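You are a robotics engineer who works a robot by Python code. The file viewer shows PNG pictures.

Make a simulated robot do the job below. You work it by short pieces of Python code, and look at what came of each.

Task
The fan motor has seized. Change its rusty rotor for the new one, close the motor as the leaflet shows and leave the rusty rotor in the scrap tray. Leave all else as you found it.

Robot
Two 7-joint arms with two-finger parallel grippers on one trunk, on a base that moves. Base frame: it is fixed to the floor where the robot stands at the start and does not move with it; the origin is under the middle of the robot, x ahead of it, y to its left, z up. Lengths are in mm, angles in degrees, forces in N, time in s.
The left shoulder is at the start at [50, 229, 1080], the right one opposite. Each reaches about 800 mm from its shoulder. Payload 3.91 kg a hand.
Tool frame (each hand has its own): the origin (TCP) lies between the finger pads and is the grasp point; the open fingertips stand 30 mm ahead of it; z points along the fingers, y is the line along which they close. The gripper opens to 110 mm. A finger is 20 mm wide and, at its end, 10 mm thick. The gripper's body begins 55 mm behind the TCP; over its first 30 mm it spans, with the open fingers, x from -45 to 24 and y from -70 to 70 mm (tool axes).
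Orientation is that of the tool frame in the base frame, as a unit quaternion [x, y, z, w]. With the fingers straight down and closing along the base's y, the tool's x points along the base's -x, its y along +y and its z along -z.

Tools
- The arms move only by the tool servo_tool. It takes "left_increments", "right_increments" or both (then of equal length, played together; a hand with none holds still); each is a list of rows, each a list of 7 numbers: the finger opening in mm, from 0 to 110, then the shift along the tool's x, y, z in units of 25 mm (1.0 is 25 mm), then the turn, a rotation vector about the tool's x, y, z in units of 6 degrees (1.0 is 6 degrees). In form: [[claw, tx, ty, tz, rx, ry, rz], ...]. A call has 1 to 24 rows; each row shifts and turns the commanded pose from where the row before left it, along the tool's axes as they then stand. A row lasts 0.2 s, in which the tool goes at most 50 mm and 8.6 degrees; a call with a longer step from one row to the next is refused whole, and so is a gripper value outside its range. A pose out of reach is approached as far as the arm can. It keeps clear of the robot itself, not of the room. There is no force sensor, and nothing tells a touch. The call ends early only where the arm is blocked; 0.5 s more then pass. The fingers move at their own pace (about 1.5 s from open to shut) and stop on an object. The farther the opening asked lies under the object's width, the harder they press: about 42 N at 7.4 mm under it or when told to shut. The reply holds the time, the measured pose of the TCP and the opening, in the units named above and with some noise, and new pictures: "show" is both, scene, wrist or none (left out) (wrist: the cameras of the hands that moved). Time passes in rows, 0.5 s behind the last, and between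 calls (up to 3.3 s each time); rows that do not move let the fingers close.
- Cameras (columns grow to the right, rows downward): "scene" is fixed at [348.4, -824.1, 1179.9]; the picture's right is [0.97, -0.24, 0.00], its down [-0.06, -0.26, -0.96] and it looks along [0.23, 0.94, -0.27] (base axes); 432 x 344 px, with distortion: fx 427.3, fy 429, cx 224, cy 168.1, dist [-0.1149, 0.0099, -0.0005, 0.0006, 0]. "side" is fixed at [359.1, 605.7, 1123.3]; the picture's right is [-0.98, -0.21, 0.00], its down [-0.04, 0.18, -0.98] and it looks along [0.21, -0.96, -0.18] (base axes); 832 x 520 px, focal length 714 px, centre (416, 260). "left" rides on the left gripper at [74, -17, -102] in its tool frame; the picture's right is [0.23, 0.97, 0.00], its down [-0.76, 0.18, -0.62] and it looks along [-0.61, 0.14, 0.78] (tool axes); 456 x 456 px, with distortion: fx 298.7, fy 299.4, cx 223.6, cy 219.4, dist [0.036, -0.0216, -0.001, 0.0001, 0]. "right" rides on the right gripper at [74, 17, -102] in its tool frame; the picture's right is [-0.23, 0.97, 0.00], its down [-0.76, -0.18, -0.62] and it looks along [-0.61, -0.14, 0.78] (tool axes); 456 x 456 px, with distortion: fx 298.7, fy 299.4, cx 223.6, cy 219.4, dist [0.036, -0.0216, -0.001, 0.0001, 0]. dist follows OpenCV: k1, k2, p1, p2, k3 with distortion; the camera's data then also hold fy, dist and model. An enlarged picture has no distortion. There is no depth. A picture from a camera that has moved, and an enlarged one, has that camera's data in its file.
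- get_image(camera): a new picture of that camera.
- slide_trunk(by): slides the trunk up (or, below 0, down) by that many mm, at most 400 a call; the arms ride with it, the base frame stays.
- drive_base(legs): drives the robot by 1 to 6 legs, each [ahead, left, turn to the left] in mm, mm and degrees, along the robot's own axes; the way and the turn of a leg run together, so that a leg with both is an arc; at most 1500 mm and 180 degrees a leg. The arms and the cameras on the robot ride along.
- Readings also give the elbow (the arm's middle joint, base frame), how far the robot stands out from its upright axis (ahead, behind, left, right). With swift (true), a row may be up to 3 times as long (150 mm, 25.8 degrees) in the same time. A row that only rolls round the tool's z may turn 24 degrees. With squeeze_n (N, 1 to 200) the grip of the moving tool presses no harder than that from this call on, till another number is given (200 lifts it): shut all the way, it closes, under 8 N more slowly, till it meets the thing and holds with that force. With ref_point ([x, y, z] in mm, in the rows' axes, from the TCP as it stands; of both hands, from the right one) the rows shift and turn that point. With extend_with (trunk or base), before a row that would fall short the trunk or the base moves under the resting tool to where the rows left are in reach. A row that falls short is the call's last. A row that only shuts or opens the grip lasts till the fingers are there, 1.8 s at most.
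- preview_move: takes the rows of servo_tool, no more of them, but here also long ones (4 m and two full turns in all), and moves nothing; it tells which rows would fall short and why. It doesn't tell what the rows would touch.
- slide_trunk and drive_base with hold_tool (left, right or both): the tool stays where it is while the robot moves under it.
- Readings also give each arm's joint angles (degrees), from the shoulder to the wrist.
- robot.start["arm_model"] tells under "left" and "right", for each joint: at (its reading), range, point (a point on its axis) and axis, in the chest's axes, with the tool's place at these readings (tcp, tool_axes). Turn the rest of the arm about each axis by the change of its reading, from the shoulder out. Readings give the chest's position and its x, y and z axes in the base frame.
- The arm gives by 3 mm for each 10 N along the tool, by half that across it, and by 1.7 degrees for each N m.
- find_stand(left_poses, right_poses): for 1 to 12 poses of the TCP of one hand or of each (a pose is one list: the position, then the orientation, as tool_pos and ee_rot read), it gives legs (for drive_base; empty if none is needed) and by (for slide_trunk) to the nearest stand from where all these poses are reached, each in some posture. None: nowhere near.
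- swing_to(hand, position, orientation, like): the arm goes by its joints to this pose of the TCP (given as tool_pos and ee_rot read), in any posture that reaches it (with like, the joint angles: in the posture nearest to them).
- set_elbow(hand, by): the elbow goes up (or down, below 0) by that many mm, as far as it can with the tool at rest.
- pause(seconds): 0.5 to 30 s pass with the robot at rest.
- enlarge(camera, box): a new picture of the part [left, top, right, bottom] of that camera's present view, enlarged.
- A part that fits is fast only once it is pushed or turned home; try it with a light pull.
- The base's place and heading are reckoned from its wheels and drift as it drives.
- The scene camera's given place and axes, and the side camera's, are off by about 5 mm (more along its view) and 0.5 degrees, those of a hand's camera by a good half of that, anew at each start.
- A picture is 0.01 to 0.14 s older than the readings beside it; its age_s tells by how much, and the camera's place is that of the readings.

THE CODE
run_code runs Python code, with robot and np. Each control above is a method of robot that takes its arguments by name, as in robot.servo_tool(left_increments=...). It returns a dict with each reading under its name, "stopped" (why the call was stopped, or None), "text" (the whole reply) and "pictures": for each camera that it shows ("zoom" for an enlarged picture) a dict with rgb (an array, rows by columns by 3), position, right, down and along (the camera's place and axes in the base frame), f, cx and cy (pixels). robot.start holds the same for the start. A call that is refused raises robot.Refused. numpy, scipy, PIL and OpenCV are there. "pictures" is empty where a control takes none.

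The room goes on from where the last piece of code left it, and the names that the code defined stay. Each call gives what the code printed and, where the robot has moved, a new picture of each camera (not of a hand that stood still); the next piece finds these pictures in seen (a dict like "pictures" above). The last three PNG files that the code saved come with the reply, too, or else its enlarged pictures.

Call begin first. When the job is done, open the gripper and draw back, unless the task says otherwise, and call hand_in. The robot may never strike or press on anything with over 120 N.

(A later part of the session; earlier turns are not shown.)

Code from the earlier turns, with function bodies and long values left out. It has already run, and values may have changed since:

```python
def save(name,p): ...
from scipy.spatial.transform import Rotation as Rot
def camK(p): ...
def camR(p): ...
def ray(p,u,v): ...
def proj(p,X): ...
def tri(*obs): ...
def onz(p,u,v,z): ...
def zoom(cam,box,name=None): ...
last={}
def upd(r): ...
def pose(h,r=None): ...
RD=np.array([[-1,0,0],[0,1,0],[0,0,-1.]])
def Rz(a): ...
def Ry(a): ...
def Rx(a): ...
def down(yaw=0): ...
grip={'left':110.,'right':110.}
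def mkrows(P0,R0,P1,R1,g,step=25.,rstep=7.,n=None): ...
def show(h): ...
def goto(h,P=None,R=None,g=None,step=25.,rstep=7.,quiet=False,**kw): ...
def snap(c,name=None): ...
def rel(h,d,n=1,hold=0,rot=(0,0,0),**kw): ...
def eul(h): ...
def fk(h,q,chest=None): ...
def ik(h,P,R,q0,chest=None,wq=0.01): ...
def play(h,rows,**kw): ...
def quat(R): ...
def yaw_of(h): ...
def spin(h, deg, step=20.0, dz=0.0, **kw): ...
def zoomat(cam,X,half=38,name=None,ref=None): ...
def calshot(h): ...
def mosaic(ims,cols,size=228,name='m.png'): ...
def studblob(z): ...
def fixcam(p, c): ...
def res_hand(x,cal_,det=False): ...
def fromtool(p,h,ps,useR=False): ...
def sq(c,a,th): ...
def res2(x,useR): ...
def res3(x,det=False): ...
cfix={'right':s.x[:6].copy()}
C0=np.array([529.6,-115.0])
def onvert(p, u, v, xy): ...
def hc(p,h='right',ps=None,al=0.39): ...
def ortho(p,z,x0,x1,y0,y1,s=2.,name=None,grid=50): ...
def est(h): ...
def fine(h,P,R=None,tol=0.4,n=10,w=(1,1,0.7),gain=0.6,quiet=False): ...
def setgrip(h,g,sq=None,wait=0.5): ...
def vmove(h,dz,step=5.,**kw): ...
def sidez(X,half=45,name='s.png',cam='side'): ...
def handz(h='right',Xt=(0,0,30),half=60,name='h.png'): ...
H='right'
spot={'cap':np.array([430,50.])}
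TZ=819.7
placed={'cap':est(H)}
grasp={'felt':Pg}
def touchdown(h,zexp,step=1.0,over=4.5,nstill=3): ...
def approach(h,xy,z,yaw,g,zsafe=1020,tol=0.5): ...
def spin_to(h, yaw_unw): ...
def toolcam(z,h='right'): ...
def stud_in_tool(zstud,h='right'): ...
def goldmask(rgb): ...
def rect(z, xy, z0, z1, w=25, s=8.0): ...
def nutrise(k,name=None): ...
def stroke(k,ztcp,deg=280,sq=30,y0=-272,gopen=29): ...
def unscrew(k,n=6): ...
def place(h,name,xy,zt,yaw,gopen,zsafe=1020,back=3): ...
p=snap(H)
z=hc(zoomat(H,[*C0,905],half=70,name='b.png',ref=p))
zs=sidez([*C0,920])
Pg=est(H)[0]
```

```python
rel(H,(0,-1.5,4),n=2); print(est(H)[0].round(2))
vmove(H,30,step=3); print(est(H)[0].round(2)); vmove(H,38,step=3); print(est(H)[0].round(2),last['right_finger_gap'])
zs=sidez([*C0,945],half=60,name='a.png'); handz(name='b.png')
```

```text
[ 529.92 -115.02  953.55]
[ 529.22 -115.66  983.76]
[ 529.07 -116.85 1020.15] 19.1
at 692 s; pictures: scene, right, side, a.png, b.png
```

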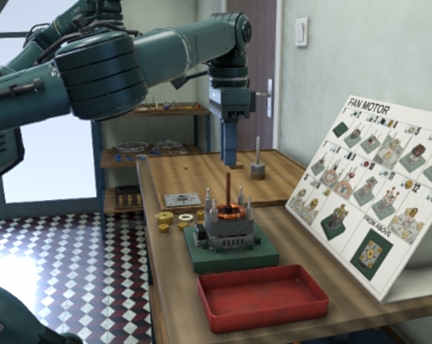

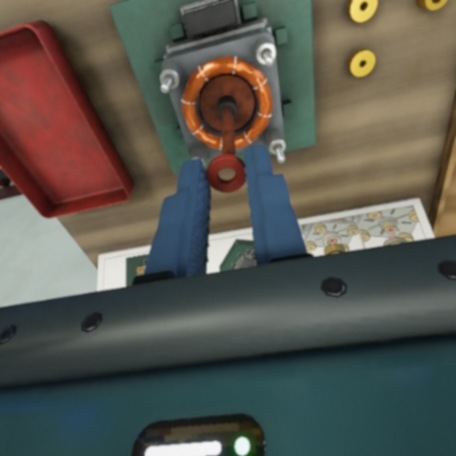

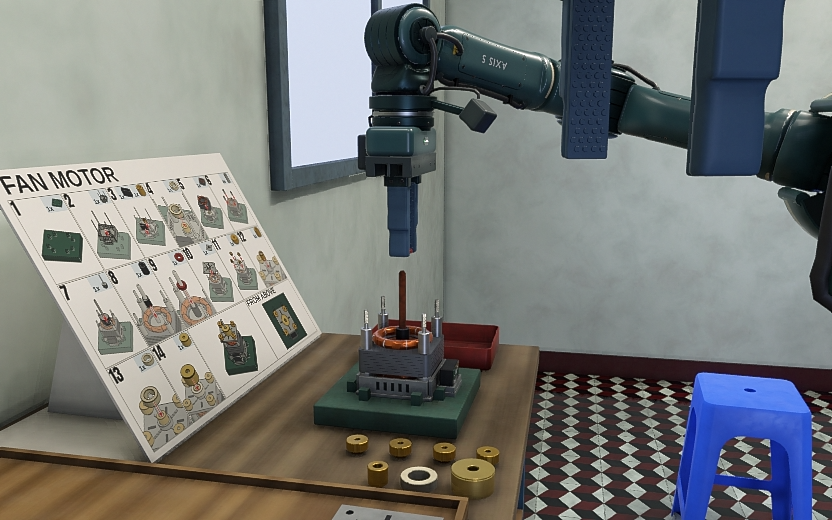

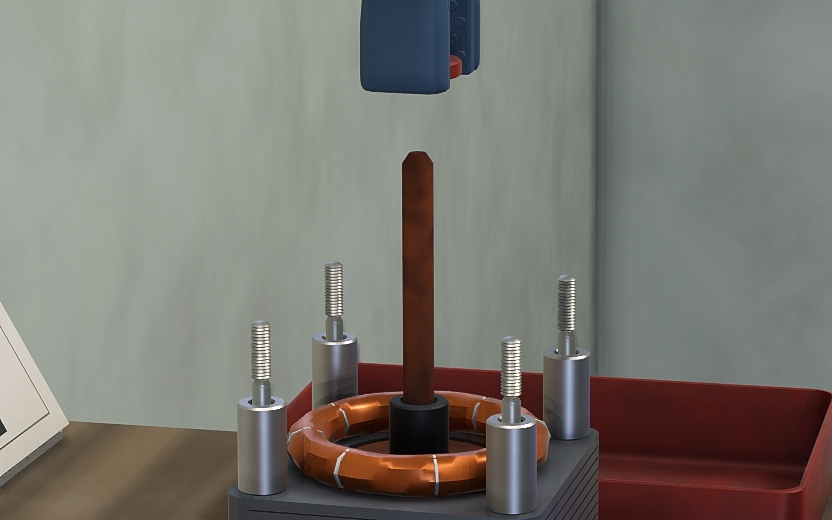

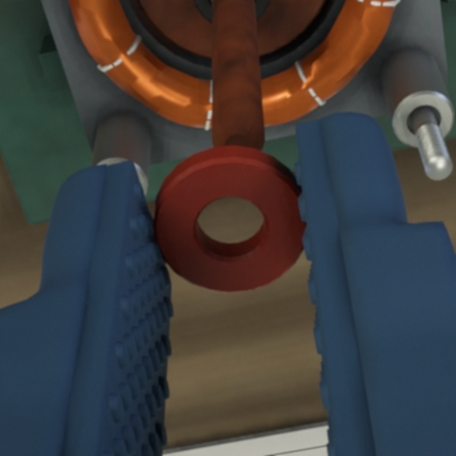

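```python
ok=place(H,'washer',[545,54],TZ+30,-2,29)
goto(H,[*C0,1030],down(-2),g=26)
cmd={}
def play(h,rows,**kw):
    r=None
    for i in range(0,len(rows),24):
        r=upd(robot.servo_tool(**{h+'_increments':rows[i:i+24]},**kw))
        if h in cmd:
            P,R=cmd[h]
            for row in rows[i:i+24]:
                P=P+R@np.array(row[1:4])*25; R=R@Rot.from_rotvec(np.radians(np.array(row[4:7])*6)).as_matrix()
            cmd[h]=(P,R)
        extra=[l for l in r['text'].split('\n') if not any(l.startswith(k) for k in('t:','left_','right_','left joints','right joints','trunk travel','robot x','stands out','chest'))]
        if extra: print('MSG',extra)
        if r['stopped']: print('STOPPED',r['stopped']); cmd[h]=pose(h); break
        if any('short' in l for l in extra): cmd[h]=pose(h); break
    return r
cmd[H]=est(H)
def lag(h):
    P,R=est(h); return (P-cmd[h][0]),np.degrees(Rot.from_matrix(R@cmd[h][1].T).as_rotvec())
for d,n in [((0,0,10),2),((0,0,10),2),((0,0,-10),2),((0,0,-10),2),((0,0,-4),2),((0,0,-4),2),((0,0,-2),1),((0,0,-2),1),((0,0,-2),1),((0,0,-1),1),((0,0,-1),1),((0,0,-1),1),((0,0,-1),1),((0,0,18),3),((0,0,-18),9),((0,0,18),3),((0,0,-18),18)]:
    rel(H,d,n=n); e,er=lag(H); print(d,e.round(1),(pose(H)[0]-cmd[H][0]).round(1),er.round(2),last['chest position'],last['t'])
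```

```text
fine 3 err [ 0.61 -1.16  0.63] [ 0.05 -0.2   0.16]
touch [855.3, 854.3, 851.8, 851.7, 850.3, 850.3, 850.3, 850.3] [544.91  54.26 850.32] still 3
[545.04  55.32 850.53]
gap 29.6 pos [545.2, 55.4, 850.7]
right [ 528.7 -116.5 1028.5] yaw,py,rx [-1.95 -0.23  0.11] gap 26.3 q [104.9, 23.6, -88.2, 74.4, -78.8, 100.9, -126.0] el [330.9, -332.9, 1159.8] chest [0.5, 0.5, 1081.3]
(0, 0, 10) [-0.   1.4 -0.4] [-1.   0.9 -0.2] [0.06 0.04 0.01] [0.4, 0.5, 1081.3] 709.6
(0, 0, 10) [ 0.4  2.  -0.7] [ 0.5  1.9 -0.7] [ 0.07  0.01 -0.09] [0.5, 0.4, 1081.3] 710.4
(0, 0, -10) [ 1.7  2.6 -1. ] [ 1.6  3.1 -1.3] [0.06 0.09 0.07] [0.6, 0.4, 1081.3] 711.0
(0, 0, -10) [0.9 2.  0.5] [0.6 2.4 0.4] [-0.08  0.07 -0.04] [0.5, 0.4, 1081.3] 711.8
(0, 0, -4) [ 2.4  1.8 -0.7] [ 2.3  1.8 -0.7] [ 0.    0.09 -0.03] [0.5, 0.3, 1081.3] 712.4
(0, 0, -4) [ 1.5  3.1 -0.5] [ 1.3  3.6 -0.7] [ 0.09  0.08 -0.01] [0.5, 0.4, 1081.3] 713.1
(0, 0, -2) [ 1.9  2.3 -0.3] [ 2.1  2.  -0.5] [-0.06  0.16  0.1 ] [0.5, 0.3, 1081.3] 713.6
(0, 0, -2) [1.4 2.3 0.3] [2.1 2.1 0.5] [-0.05  0.1   0.07] [0.5, 0.4, 1081.3] 714.2
(0, 0, -2) [ 2.6  1.5 -0.5] [ 2.1  1.9 -0.6] [-0.08  0.08  0.01] [0.6, 0.4, 1081.3] 714.6
(0, 0, -1) [ 1.4  1.3 -0.2] [ 0.7  0.9 -0.5] [-0.04  0.02  0.04] [0.5, 0.4, 1081.3] 715.1
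(0, 0, -1) [ 2.5  1.4 -0.7] [ 2.1  1.6 -0.9] [0.02 0.05 0.03] [0.5, 0.4, 1081.3] 715.5
(0, 0, -1) [ 0.8  2.7 -0.3] [ 0.5  3.1 -0.3] [-0.01  0.07  0.04] [0.5, 0.4, 1081.3] 715.9
(0, 0, -1) [ 1.   2.4 -0.5] [ 0.7  2.7 -0.7] [-0.06  0.08  0.04] [0.5, 0.4, 1081.3] 716.5
(0, 0, 18) [-0.2  0.9 -0.9] [-0.4  1.  -1.4] [-0.   -0.02  0.08] [0.2, -0.5, 1078.3] 717.5
(0, 0, -18) [ 1.   0.9 -0. ] [ 1.   1.1 -0.3] [-0.04  0.04 -0.05] [0.3, -0.5, 1078.3] 719.5
(0, 0, 18) [1.9 2.1 0.2] [1.2 2.4 0.1] [-0.08  0.1   0.05] [0.1, -0.5, 1078.3] 720.4
(0, 0, -18) [ 1.2  2.2 -0.9] [ 1.1  2.3 -1.5] [-0.13  0.07 -0.02] [0.2, -0.5, 1078.3] 724.4
at 724 s; pictures: scene, right, side, p.png
```

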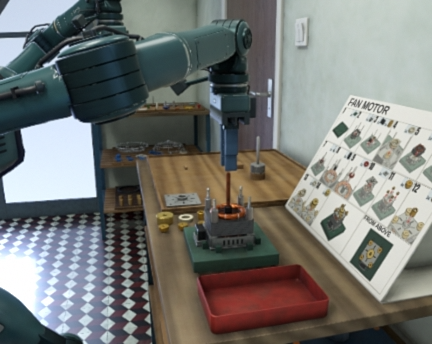

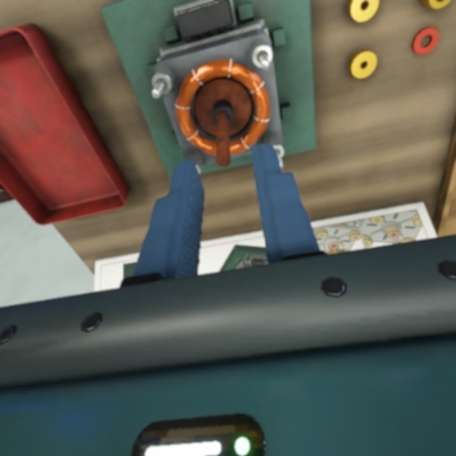

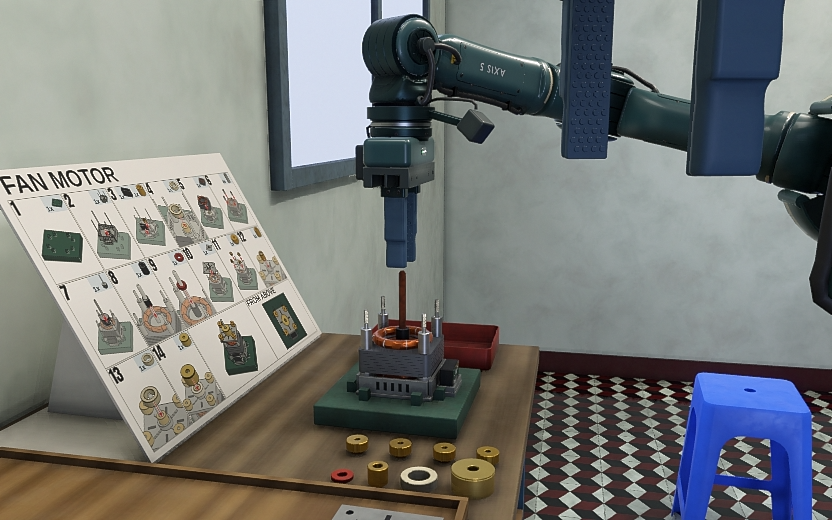

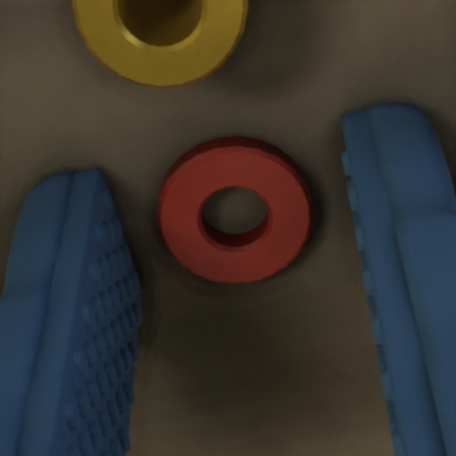

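```python
cmd[H]=(cmd[H][0]+np.array([1.3,2.0,-0.4]),Rot.from_rotvec(np.radians([0,0.06,0.02])).as_matrix()@cmd[H][1])
def sync(h,g=0.25):
    e,er=lag(h); P,R=cmd[h]
    if np.linalg.norm(e)>4: print('big lag',e.round(1))
    cmd[h]=(P+g*e,Rot.from_rotvec(np.radians(er*g)).as_matrix()@R); return e
def go(h,P=None,R=None,g=None,step=20.,rstep=7.,sy=0.25,n=None,**kw):
    P0,R0=cmd[h]
    if P is None:P=P0
    if R is None:R=R0
    if g is not None: grip[h]=float(g)
    r=play(h,mkrows(P0,R0,P,R,grip[h],step,rstep,n),**kw)
    if sy: sync(h,sy)
    return r
def settle(h,P,R,tol=0.5,n=10,nmin=0,w=(1,1,0.6),sy=0.2,quiet=False):
    P=np.array(P,float)
    for i in range(n+1):
        e=est(h)[0]-P
        if i==n or(i>=nmin and np.linalg.norm(e*np.array(w))<tol): break
        go(h,P+np.array([0,0,0.35*(-1)**i]),R,sy=sy)
    if not quiet: print('settle',i,e.round(2),'cmd',(cmd[h][0]-P).round(2))
    return e
def approach(h,xy,z,yaw,g,zsafe=1020,tol=0.5,pre=14):
    go(h,[*xy,zsafe],down(yaw),g=g,sy=0.4); settle(h,[*xy,zsafe],down(yaw),tol=1,n=3,nmin=2,sy=0.3,quiet=True)
    go(h,[*xy,z+pre],down(yaw),step=12); go(h,[*xy,z+pre/2],down(yaw),step=6); go(h,[*xy,z],down(yaw),step=5); return settle(h,[*xy,z],down(yaw),tol=tol)
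approach(H,[529.5,-114.7],931.5,-2,22.5)
show(H); zs=sidez([*C0,920]); handz();
```

```text
settle 10 [ 0.89 -0.08  2.32] cmd [ 0.18 -0.02  0.18]
right [ 530.3 -114.5  933.9] yaw,py,rx [-1.72 -0.12  0.11] gap 23.6 q [96.9, 25.5, -92.4, 79.0, -83.9, 91.6, -124.8] el [337.0, -346.3, 1114.9] chest [-0.3, -0.3, 1078.3]
at 733 s; pictures: scene, right, side, s.png, h.png
```

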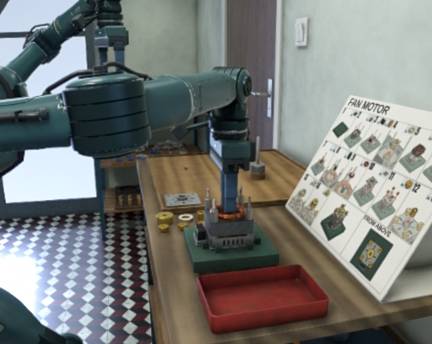

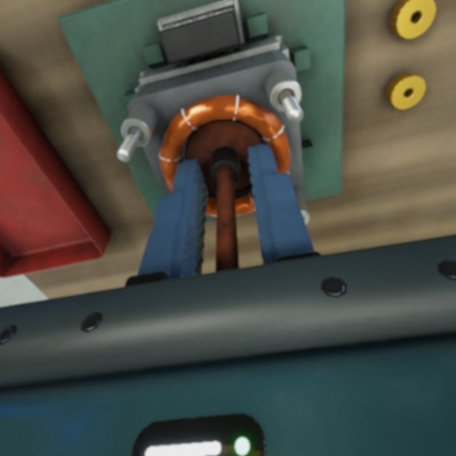

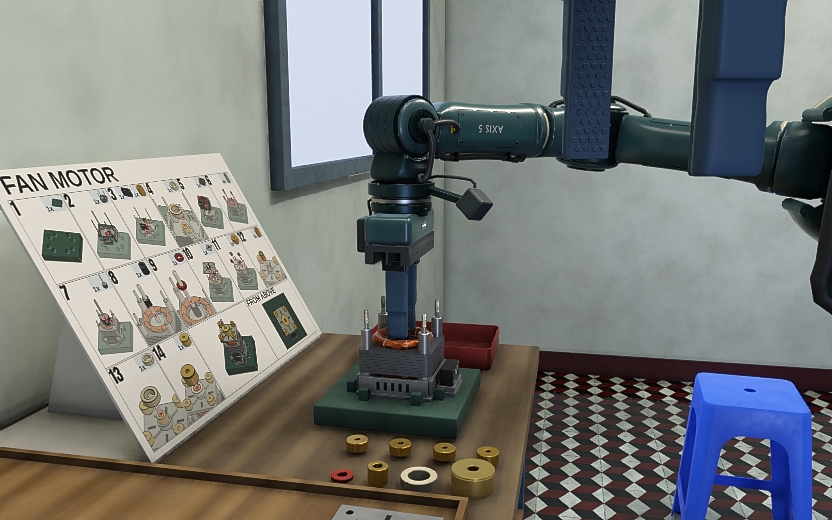

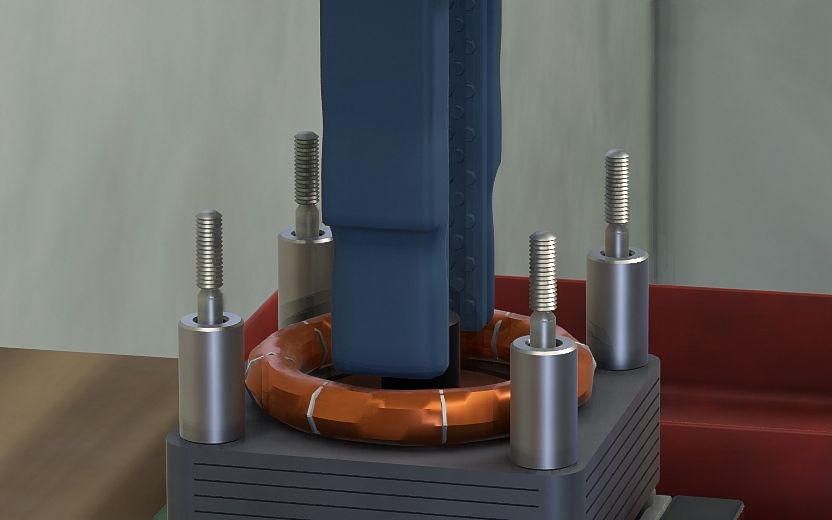

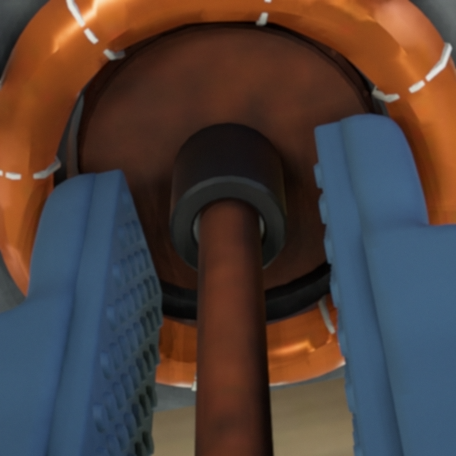

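```python
vmove(H,8,step=3,hold=1); print(est(H)[0].round(2),last['right_finger_gap'])
vmove(H,5,step=3,hold=1); print(est(H)[0].round(2),last['right_finger_gap'])
cmd[H]=est(H)
def settle(h,P,R,tol=0.5,n=10,nmin=0,w=(1,1,0.6),sy=0.2,quiet=False):
    P=np.array(P,float); hi=0
    for i in range(n+1):
        e=est(h)[0]-P; hi=hi+1 if e[2]>1.0 else 0
        if hi>=3: print('settle: held up, stop'); break
        if i==n or(i>=nmin and np.linalg.norm(e*np.array(w))<tol): break
        go(h,P+np.array([0,0,0.35*(-1)**i]),R,sy=sy)
    if not quiet: print('settle',i,e.round(2),'cmd',(cmd[h][0]-P).round(2))
    return e
settle(H,[529.5,-114.9,940],down(-2),nmin=4,sy=0.3,n=6,tol=0.8)
go(H,[529.5,-114.9,934.6],down(-2),step=3,sy=0); settle(H,[529.5,-114.9,934.6],down(-2),tol=0.6,w=(0.7,1,1),sy=0.1)
handz();
```

```text
[ 527.99 -115.92  934.03] 23.4
[ 528.58 -115.7   938.96] 23.4
settle 6 [-0.03 -0.64 -0.71] cmd [-0.01 -0.19 -0.46]
settle 0 [-0.09 -0.19  0.4 ] cmd [0. 0. 0.]
at 739 s; pictures: scene, side, h.png
```

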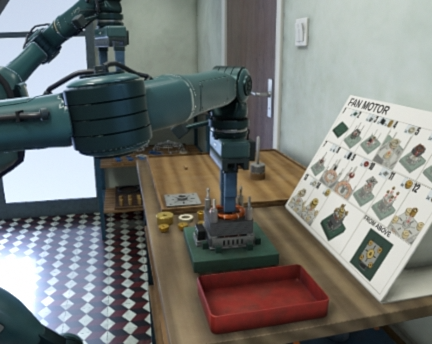

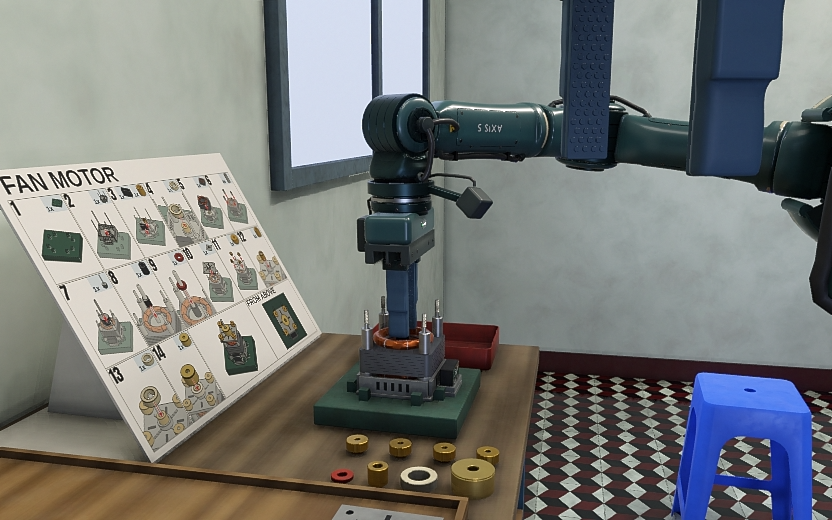

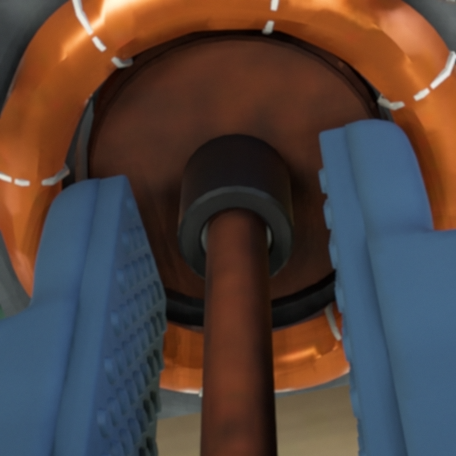

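```python
setgrip(H,0,sq=14,wait=1); Pg=est(H)[0]; print(Pg.round(2)); grasp['sleeve']=Pg
go(H,[529.5,-114.9,960],step=2.5,sy=0); print(est(H)[0].round(2),last['right_finger_gap']); zs=sidez([*C0,920],name='a.png'); handz();
```

```text
gap 14.3 pos [529.1, -115.4, 934.6]
[ 529.31 -115.5   934.91]
[ 530.41 -114.43  961.01] 14.3
at 743 s; pictures: scene, right, side, a.png, h.png
```

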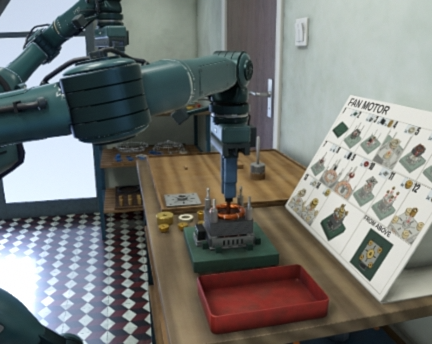

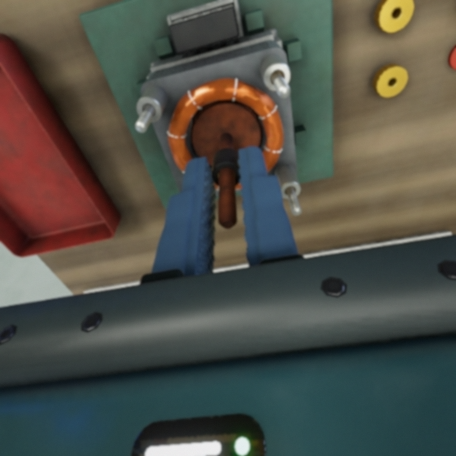

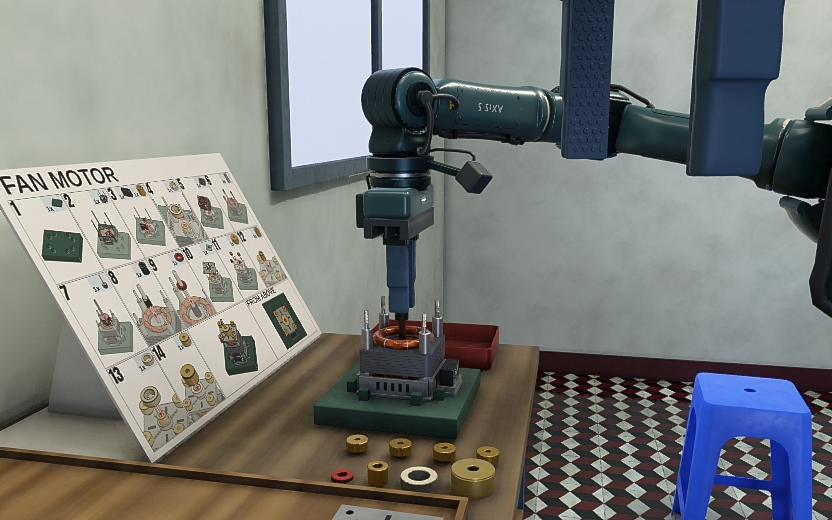

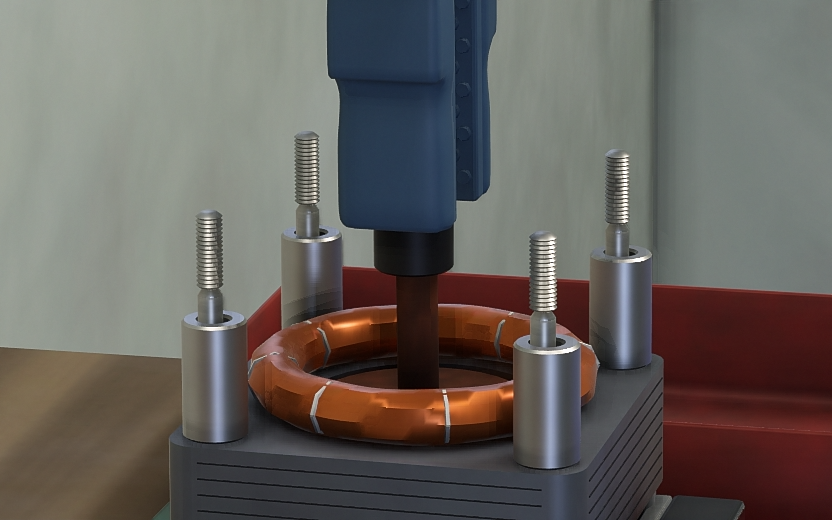

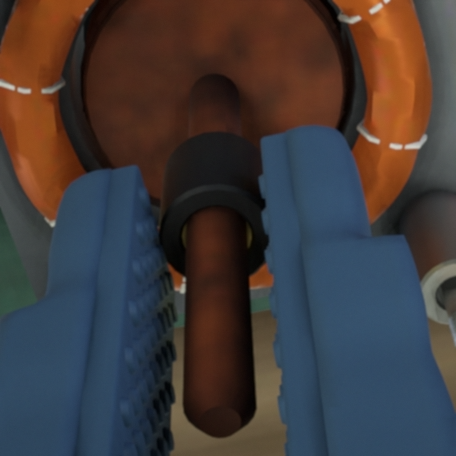

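```python
a=onvert(zs,374,264,C0); print(a,onvert(zs,453,264,C0)); off=est(H)[0][2]-a[1]; print(off)
go(H,[529.5,-114.9,1025],step=3,sy=0); print(est(H)[0].round(2),last['right_finger_gap']); zs=sidez([*C0,950],half=50,name='a.png'); handz(name='b.png')
def touchdown(h,zexp,step=1.0,over=5,nstill=3):
    P0,R0=cmd[h]; zp=est(h)[0][2]; log=[round(zp,1)]; c=0
    while True:
        c+=step; go(h,P0-[0,0,c],R0,sy=0); P=est(h)[0]; lg=P[2]-cmd[h][0][2]; log.append(round(float(P[2]),1))
        if lg>2.0 or cmd[h][0][2]<zexp-over: break
    print('touch',[float(l) for l in log],P.round(2),'lag',round(lg,1))
    return P,lg
def place(h,name,xy,zt,yaw,gopen,zsafe=1020):
    xy=np.array(xy,float); spot[name]=xy
    go(h,[*xy,zsafe],down(yaw),sy=0.4); go(h,[*xy,zt+40],down(yaw),sy=0.3); go(h,[*xy,zt+15],down(yaw),step=10,sy=0.3); go(h,[*xy,zt+4],down(yaw),step=5)
    P,lg=touchdown(h,zt)
    if lg<2: print('no contact felt'); return False
    go(h,[*xy,P[2]],sy=0); placed[name]=est(h); print(placed[name][0].round(2)); setgrip(h,gopen); handz(h,name='p.png')
    go(h,[*xy,zt+25],step=8,sy=0); go(h,[*xy,zsafe],down(yaw),sy=0.4); return True
```

```text
(-7.87, 919.29) (6.83, 919.19)
41.71550412027602
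[ 528.81 -114.15 1027.39] 14.3
at 748 s; pictures: scene, right, side, a.png, b.png
```

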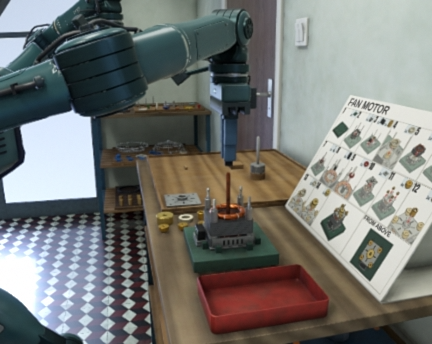

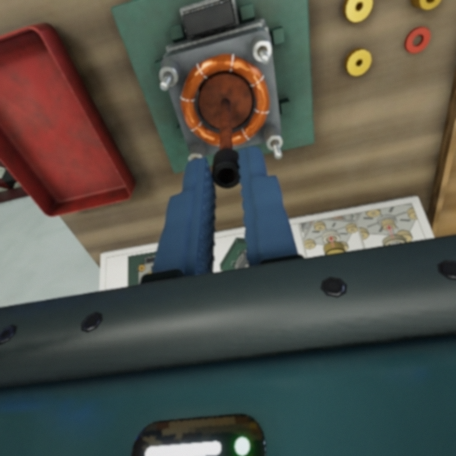

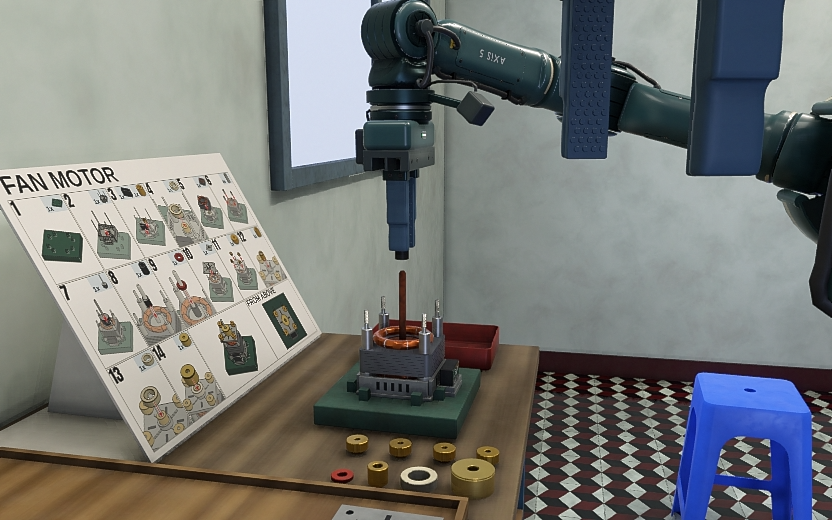

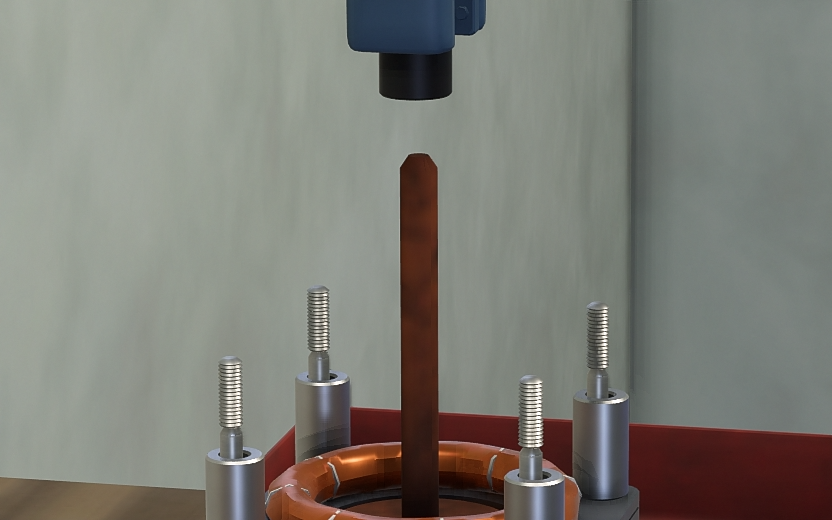

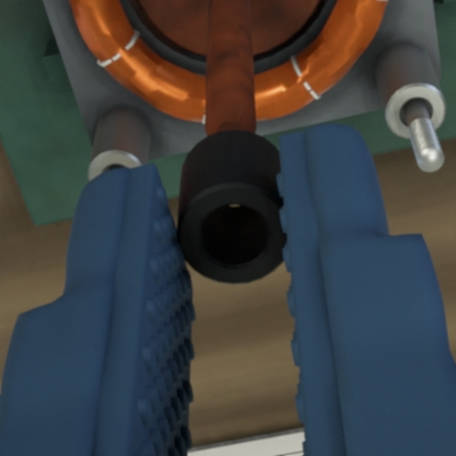

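```python
ok=place(H,'sleeve',[425,-45],861.4,-2,26)
if ok:
    go(H,[470,-290,1030],down(-2),g=110,sy=0.4); upd(robot.pause(seconds=1.5))
    p=hc(snap(H)); ortho(p,855,400,680,-420,-160,3,'a.png',grid=20)
    sc=fixcam(snap('scene'),cfix['scene'])
    print(tri((sc,196,275),(fixcam(snap('side'),cfix['side']),494,348)))
```

```text
touch [865.6, 864.8, 863.5, 863.4, 861.8, 861.1, 861.1, 861.0] [424.87 -45.19 861.05] lag 2.6
[424.91 -44.56 862.12]
gap 26.3 pos [424.8, -44.0, 862.0]
(array([ 444.8, -248.6,  850.9]), [1.43, 1.43])
at 766 s; pictures: scene, right, side, p.png, a.png
```

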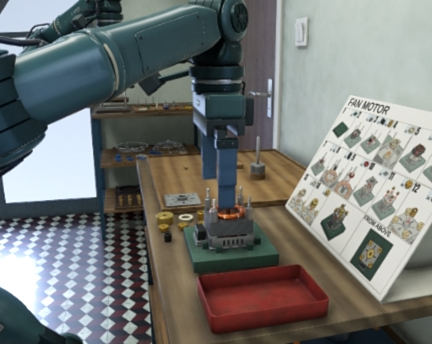

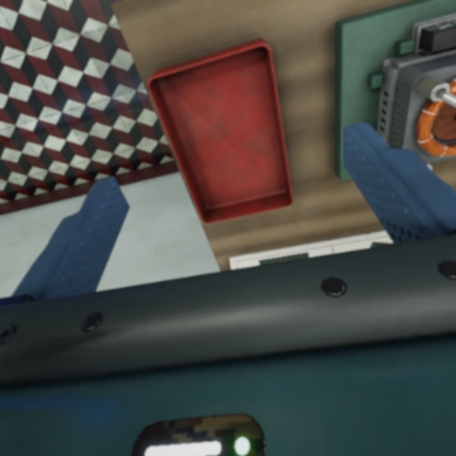

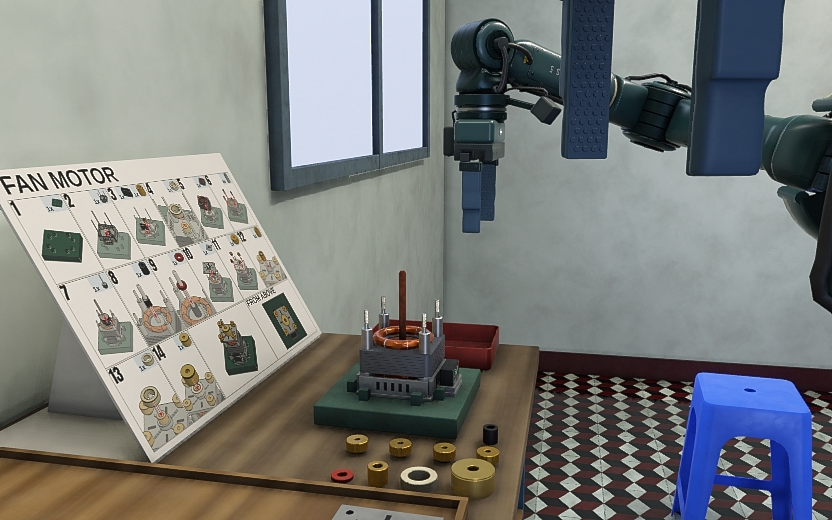

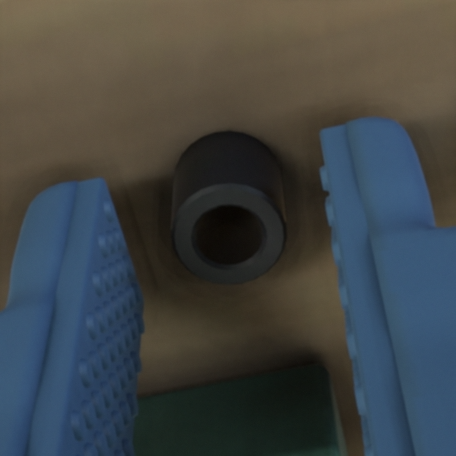

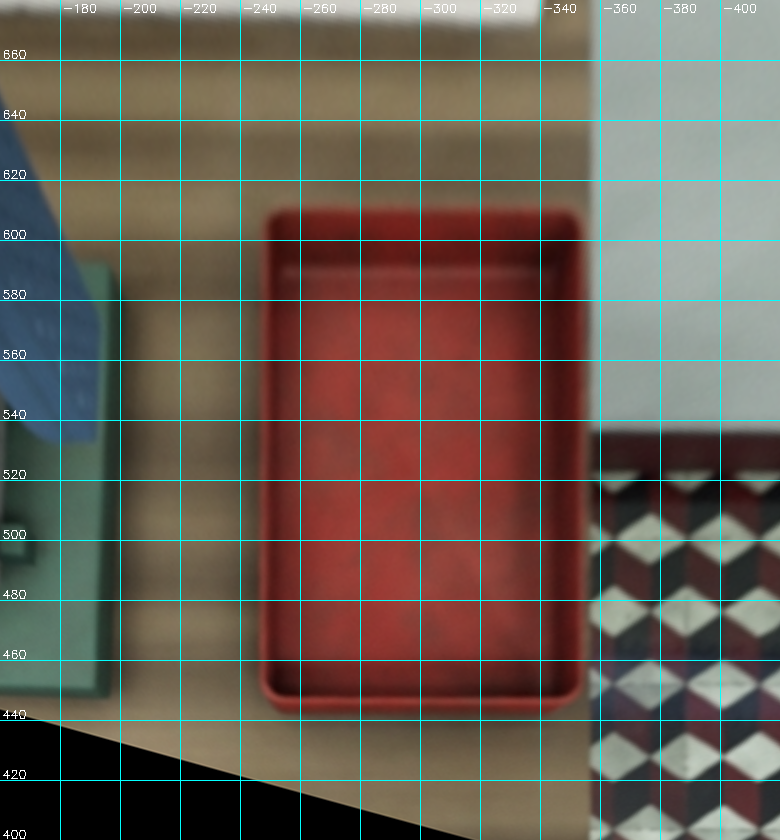

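```python
RT=Rz(-2)@Ry(-45)@RD
def tcp_for(X,R,Xt): return np.array(X,float)-R@np.array(Xt,float)
G=(0,0,12)
go(H,[500,-200,1040],down(-2),g=24,sy=0.3)
Pup=tcp_for([529.2,-115,1010],RT,G)
rows=mkrows(*cmd[H],Pup,RT,24); print(robot.preview_move(right_increments=rows)['text'])
go(H,Pup,RT,sy=0.4); show(H); settle(H,Pup,RT,nmin=3,n=4,tol=1,sy=0.3)
zs=sidez([*C0,960],half=60,name='a.png')
```

```text
every row is in reach
right [ 519.3 -114.5 1017.9] yaw,py,rx [ -2.53 -44.89  -1.91] gap 61.8 q [106.2, 36.6, -94.1, 114.3, -120.2, 82.1, -97.9] el [302.4, -397.8, 1149.8] chest [-0.2, 0.3, 1077.7]
settle 3 [ 0.1  -0.12  0.22] cmd [ 0.03 -0.04  0.31]
at 772 s; pictures: scene, right, side, a.png
```

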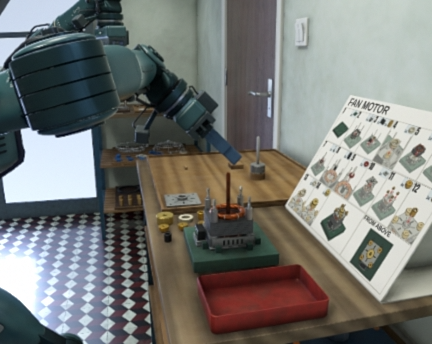

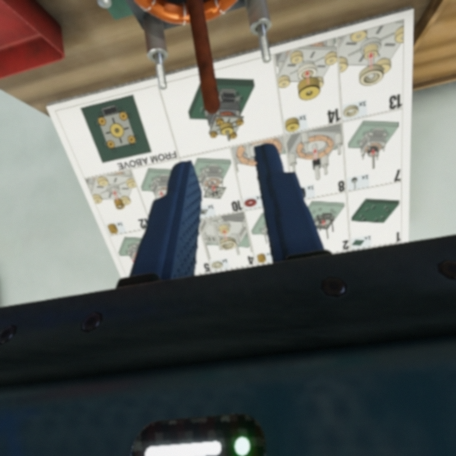

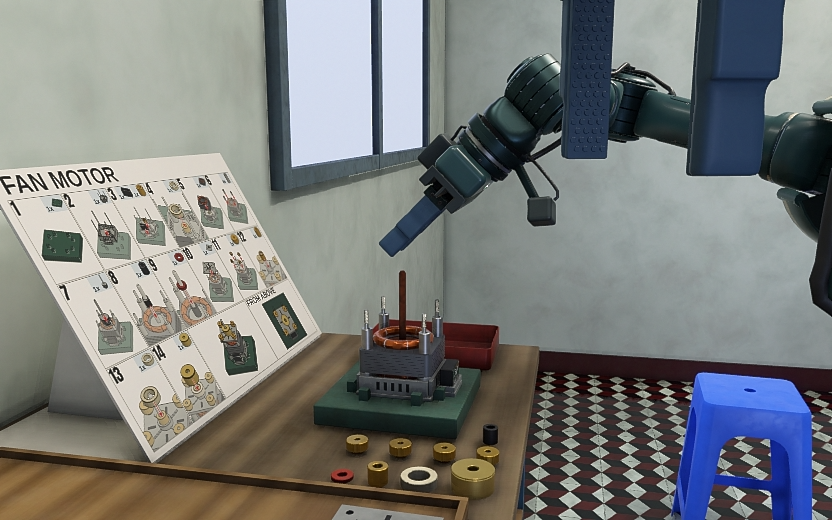

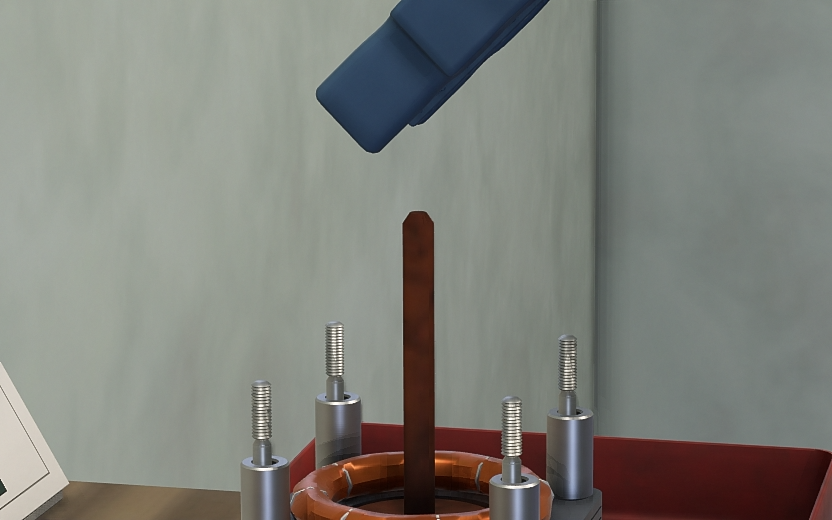

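```python
upd(robot.pause(seconds=1)); print(last['right_finger_gap'])
Pgr=tcp_for([529.2,-115,945],RT,G)
go(H,Pgr+[0,0,30],RT,step=10); go(H,Pgr+[0,0,10],RT,step=8); go(H,Pgr,RT,step=5); settle(H,Pgr,RT,tol=0.6)
zs=sidez([*C0,940],half=50,name='a.png'); handz(half=80);
```

```text
24.4
settle 4 [ 0.2  -0.13 -0.69] cmd [ 0.04 -0.03 -0.42]
at 778 s; pictures: scene, right, side, a.png, h.png
```

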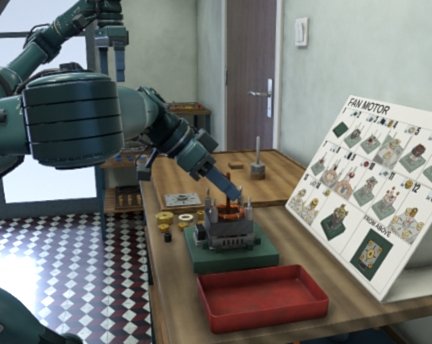

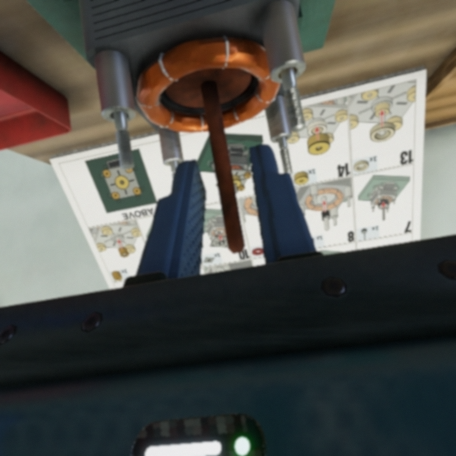

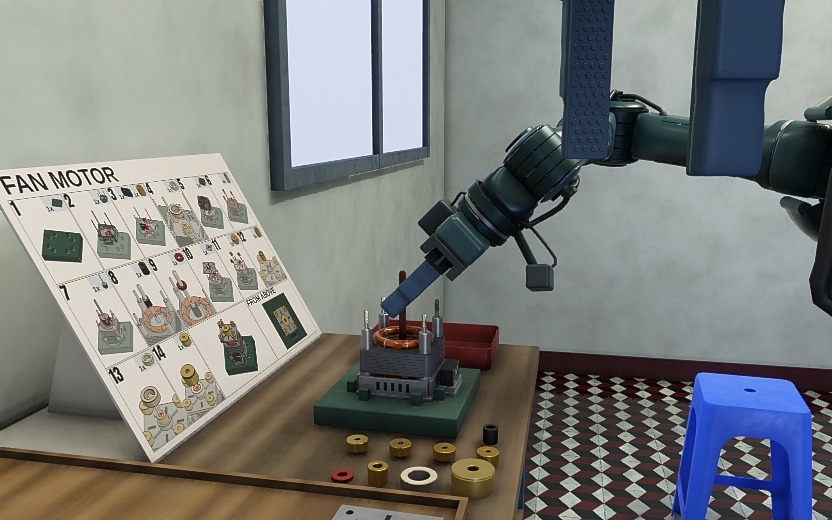

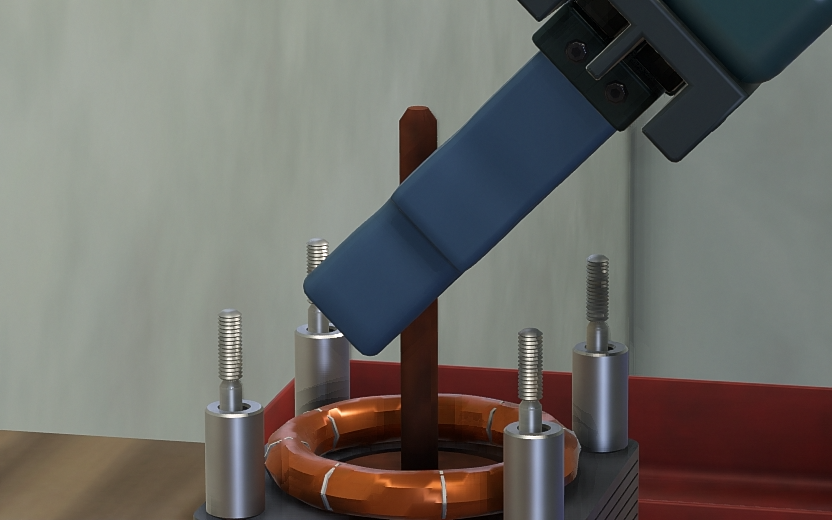

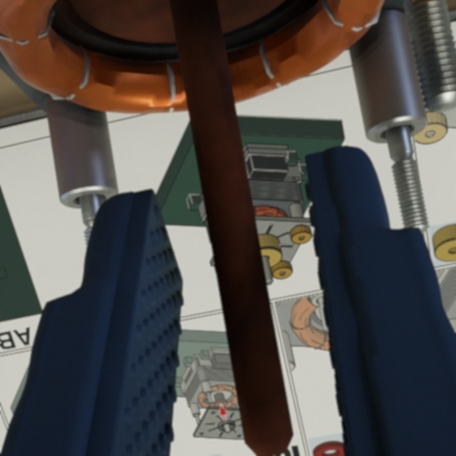

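```python
setgrip(H,0,sq=42,wait=1); Pg=est(H)[0]; print((Pg-Pgr).round(2))
for dz in(3,6,12):
    go(H,Pgr+[0,0,dz],RT,step=1.5,sy=0); print((est(H)[0]-Pgr).round(2),last['right_finger_gap'])
zs=sidez([*C0,905],half=65,name='a.png'); handz(half=110);
```

```text
gap 7.0 pos [520.8, -115.1, 952.5]
[ 0.25 -0.14 -0.55]
[ 0.59 -0.15  1.84] 7.0
[0.19 0.51 5.75] 7.0
[ 0.72 -0.13 11.59] 7.0
at 783 s; pictures: scene, right, side, a.png, h.png
```

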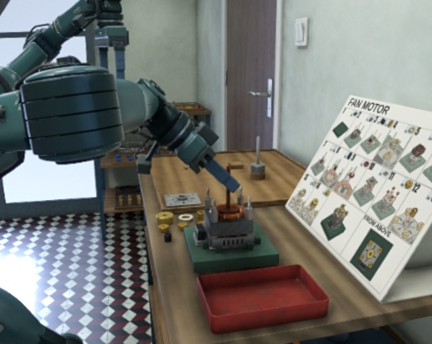

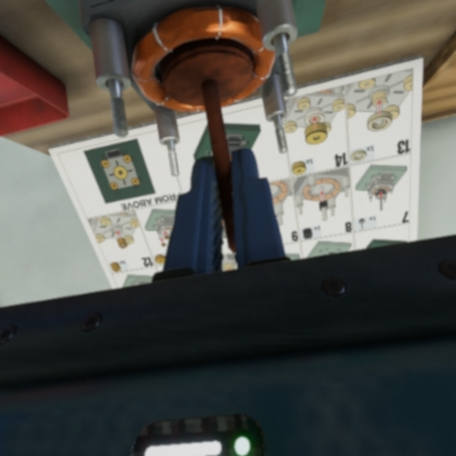

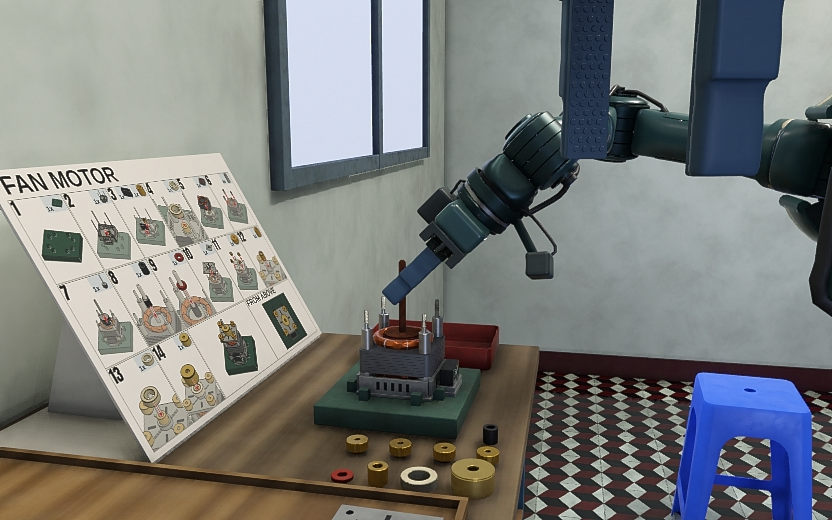

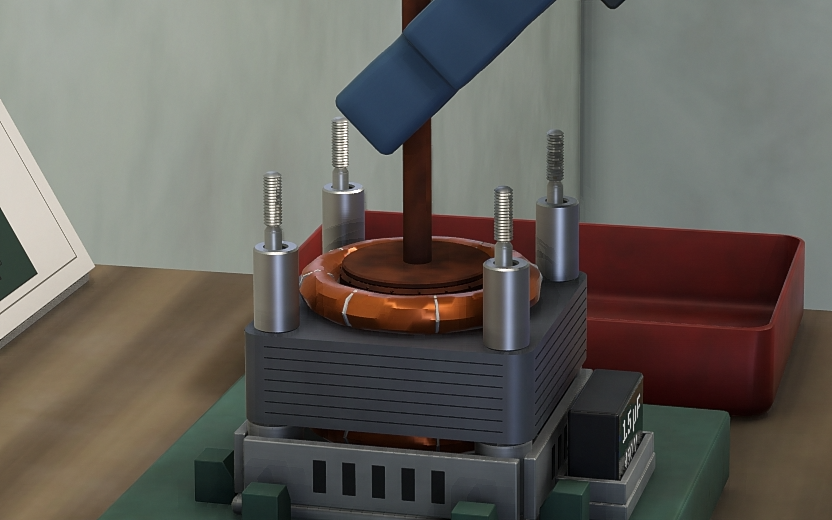

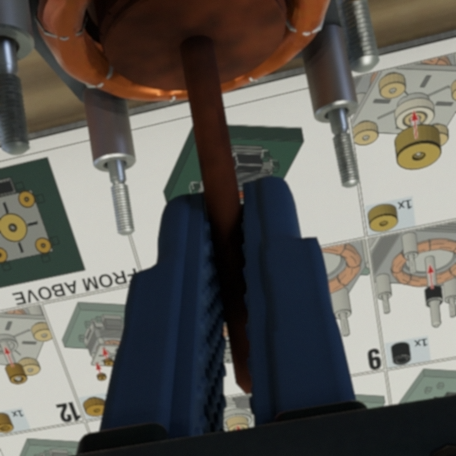

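```python
go(H,Pgr+[-0.3,0,40],RT,step=2.5,sy=0); print((est(H)[0]-Pgr).round(2))
go(H,Pgr+[-0.3,0,105],RT,step=5,sy=0); print((est(H)[0]-Pgr).round(2),last['right_finger_gap'])
zs=sidez([*C0,955],half=75,name='a.png'); show(H)
```

```text
[ 0.05  0.34 39.94]
[ -0.24   0.65 103.83] 7.0
right [ 520.6 -113.2 1057.3] yaw,py,rx [ -2.49 -44.9   -1.53] gap 7.0 q [109.2, 36.3, -90.4, 112.1, -115.4, 84.5, -101.4] el [296.2, -398.3, 1165.2] chest [-0.0, 0.3, 1077.7]
at 788 s; pictures: scene, right, side, a.png
```

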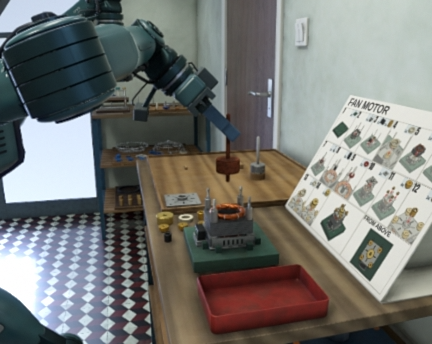

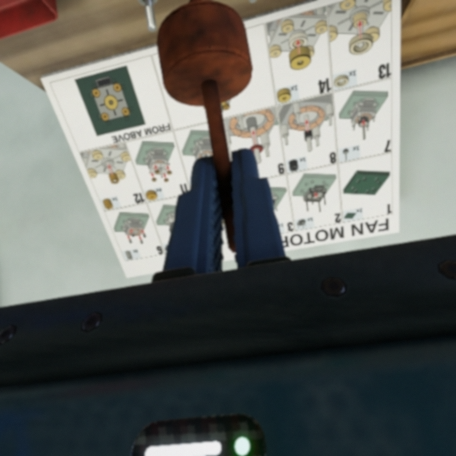

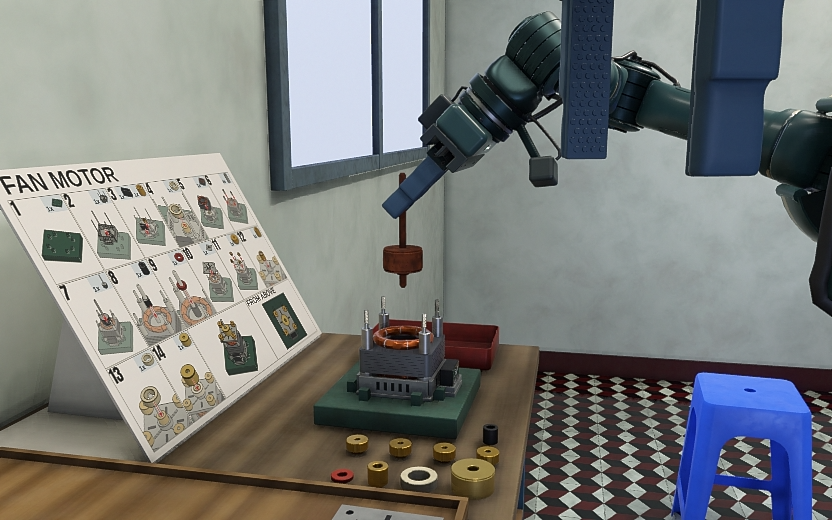

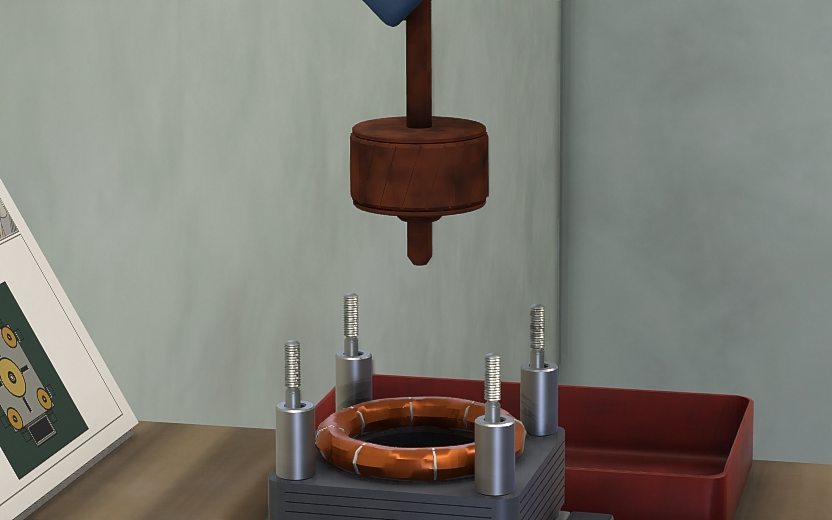

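```python
print('bottom',onvert(zs,419,265,C0),'body',onvert(zs,350,128,C0),onvert(zs,489,130,C0),onvert(zs,352,203,C0))
P1=tcp_for([500,-300,1050],RT,G)
go(H,P1,RT,step=15,sy=0.2)
play(H,[[0,0,0,0,0,0,1.5]]*20); show(H)
RP=Ry(-40)@Rz(180)@RD
print(np.degrees(Rot.from_matrix(RP@cmd[H][1].T).as_rotvec()))
P2=tcp_for([495,-301,920],RP,G)
print(robot.preview_move(right_increments=mkrows(*cmd[H],P2-[0,0,70],RP,0))['text'])
go(H,P2,RP,step=12,sy=0.3); show(H)
sidez([530,-300,890],half=70,cam='scene',name='a.png');
```

```text
bottom (0.92, 953.43) body (-19.87, 996.26) (22.43, 995.44) (-19.48, 972.98)
right [ 491.8 -298.9 1057.7] yaw,py,rx [177.75 -44.9   -1.55] gap 7.0 q [100.3, 70.4, -79.3, 121.4, -112.1, 78.3, 53.7] el [169.6, -516.4, 1106.5] chest [-0.4, -0.6, 1081.9]
[0.02048422 5.01677714 1.94133991]
every row is in reach
right [ 488.6 -299.8  928. ] yaw,py,rx [179.82 -40.13   0.18] gap 7.0 q [84.8, 73.0, -85.9, 123.7, -124.6, 65.9, 58.0] el [160.3, -520.7, 1071.7] chest [-0.3, -0.6, 1082.0]
at 798 s; pictures: scene, right, side, a.png
```

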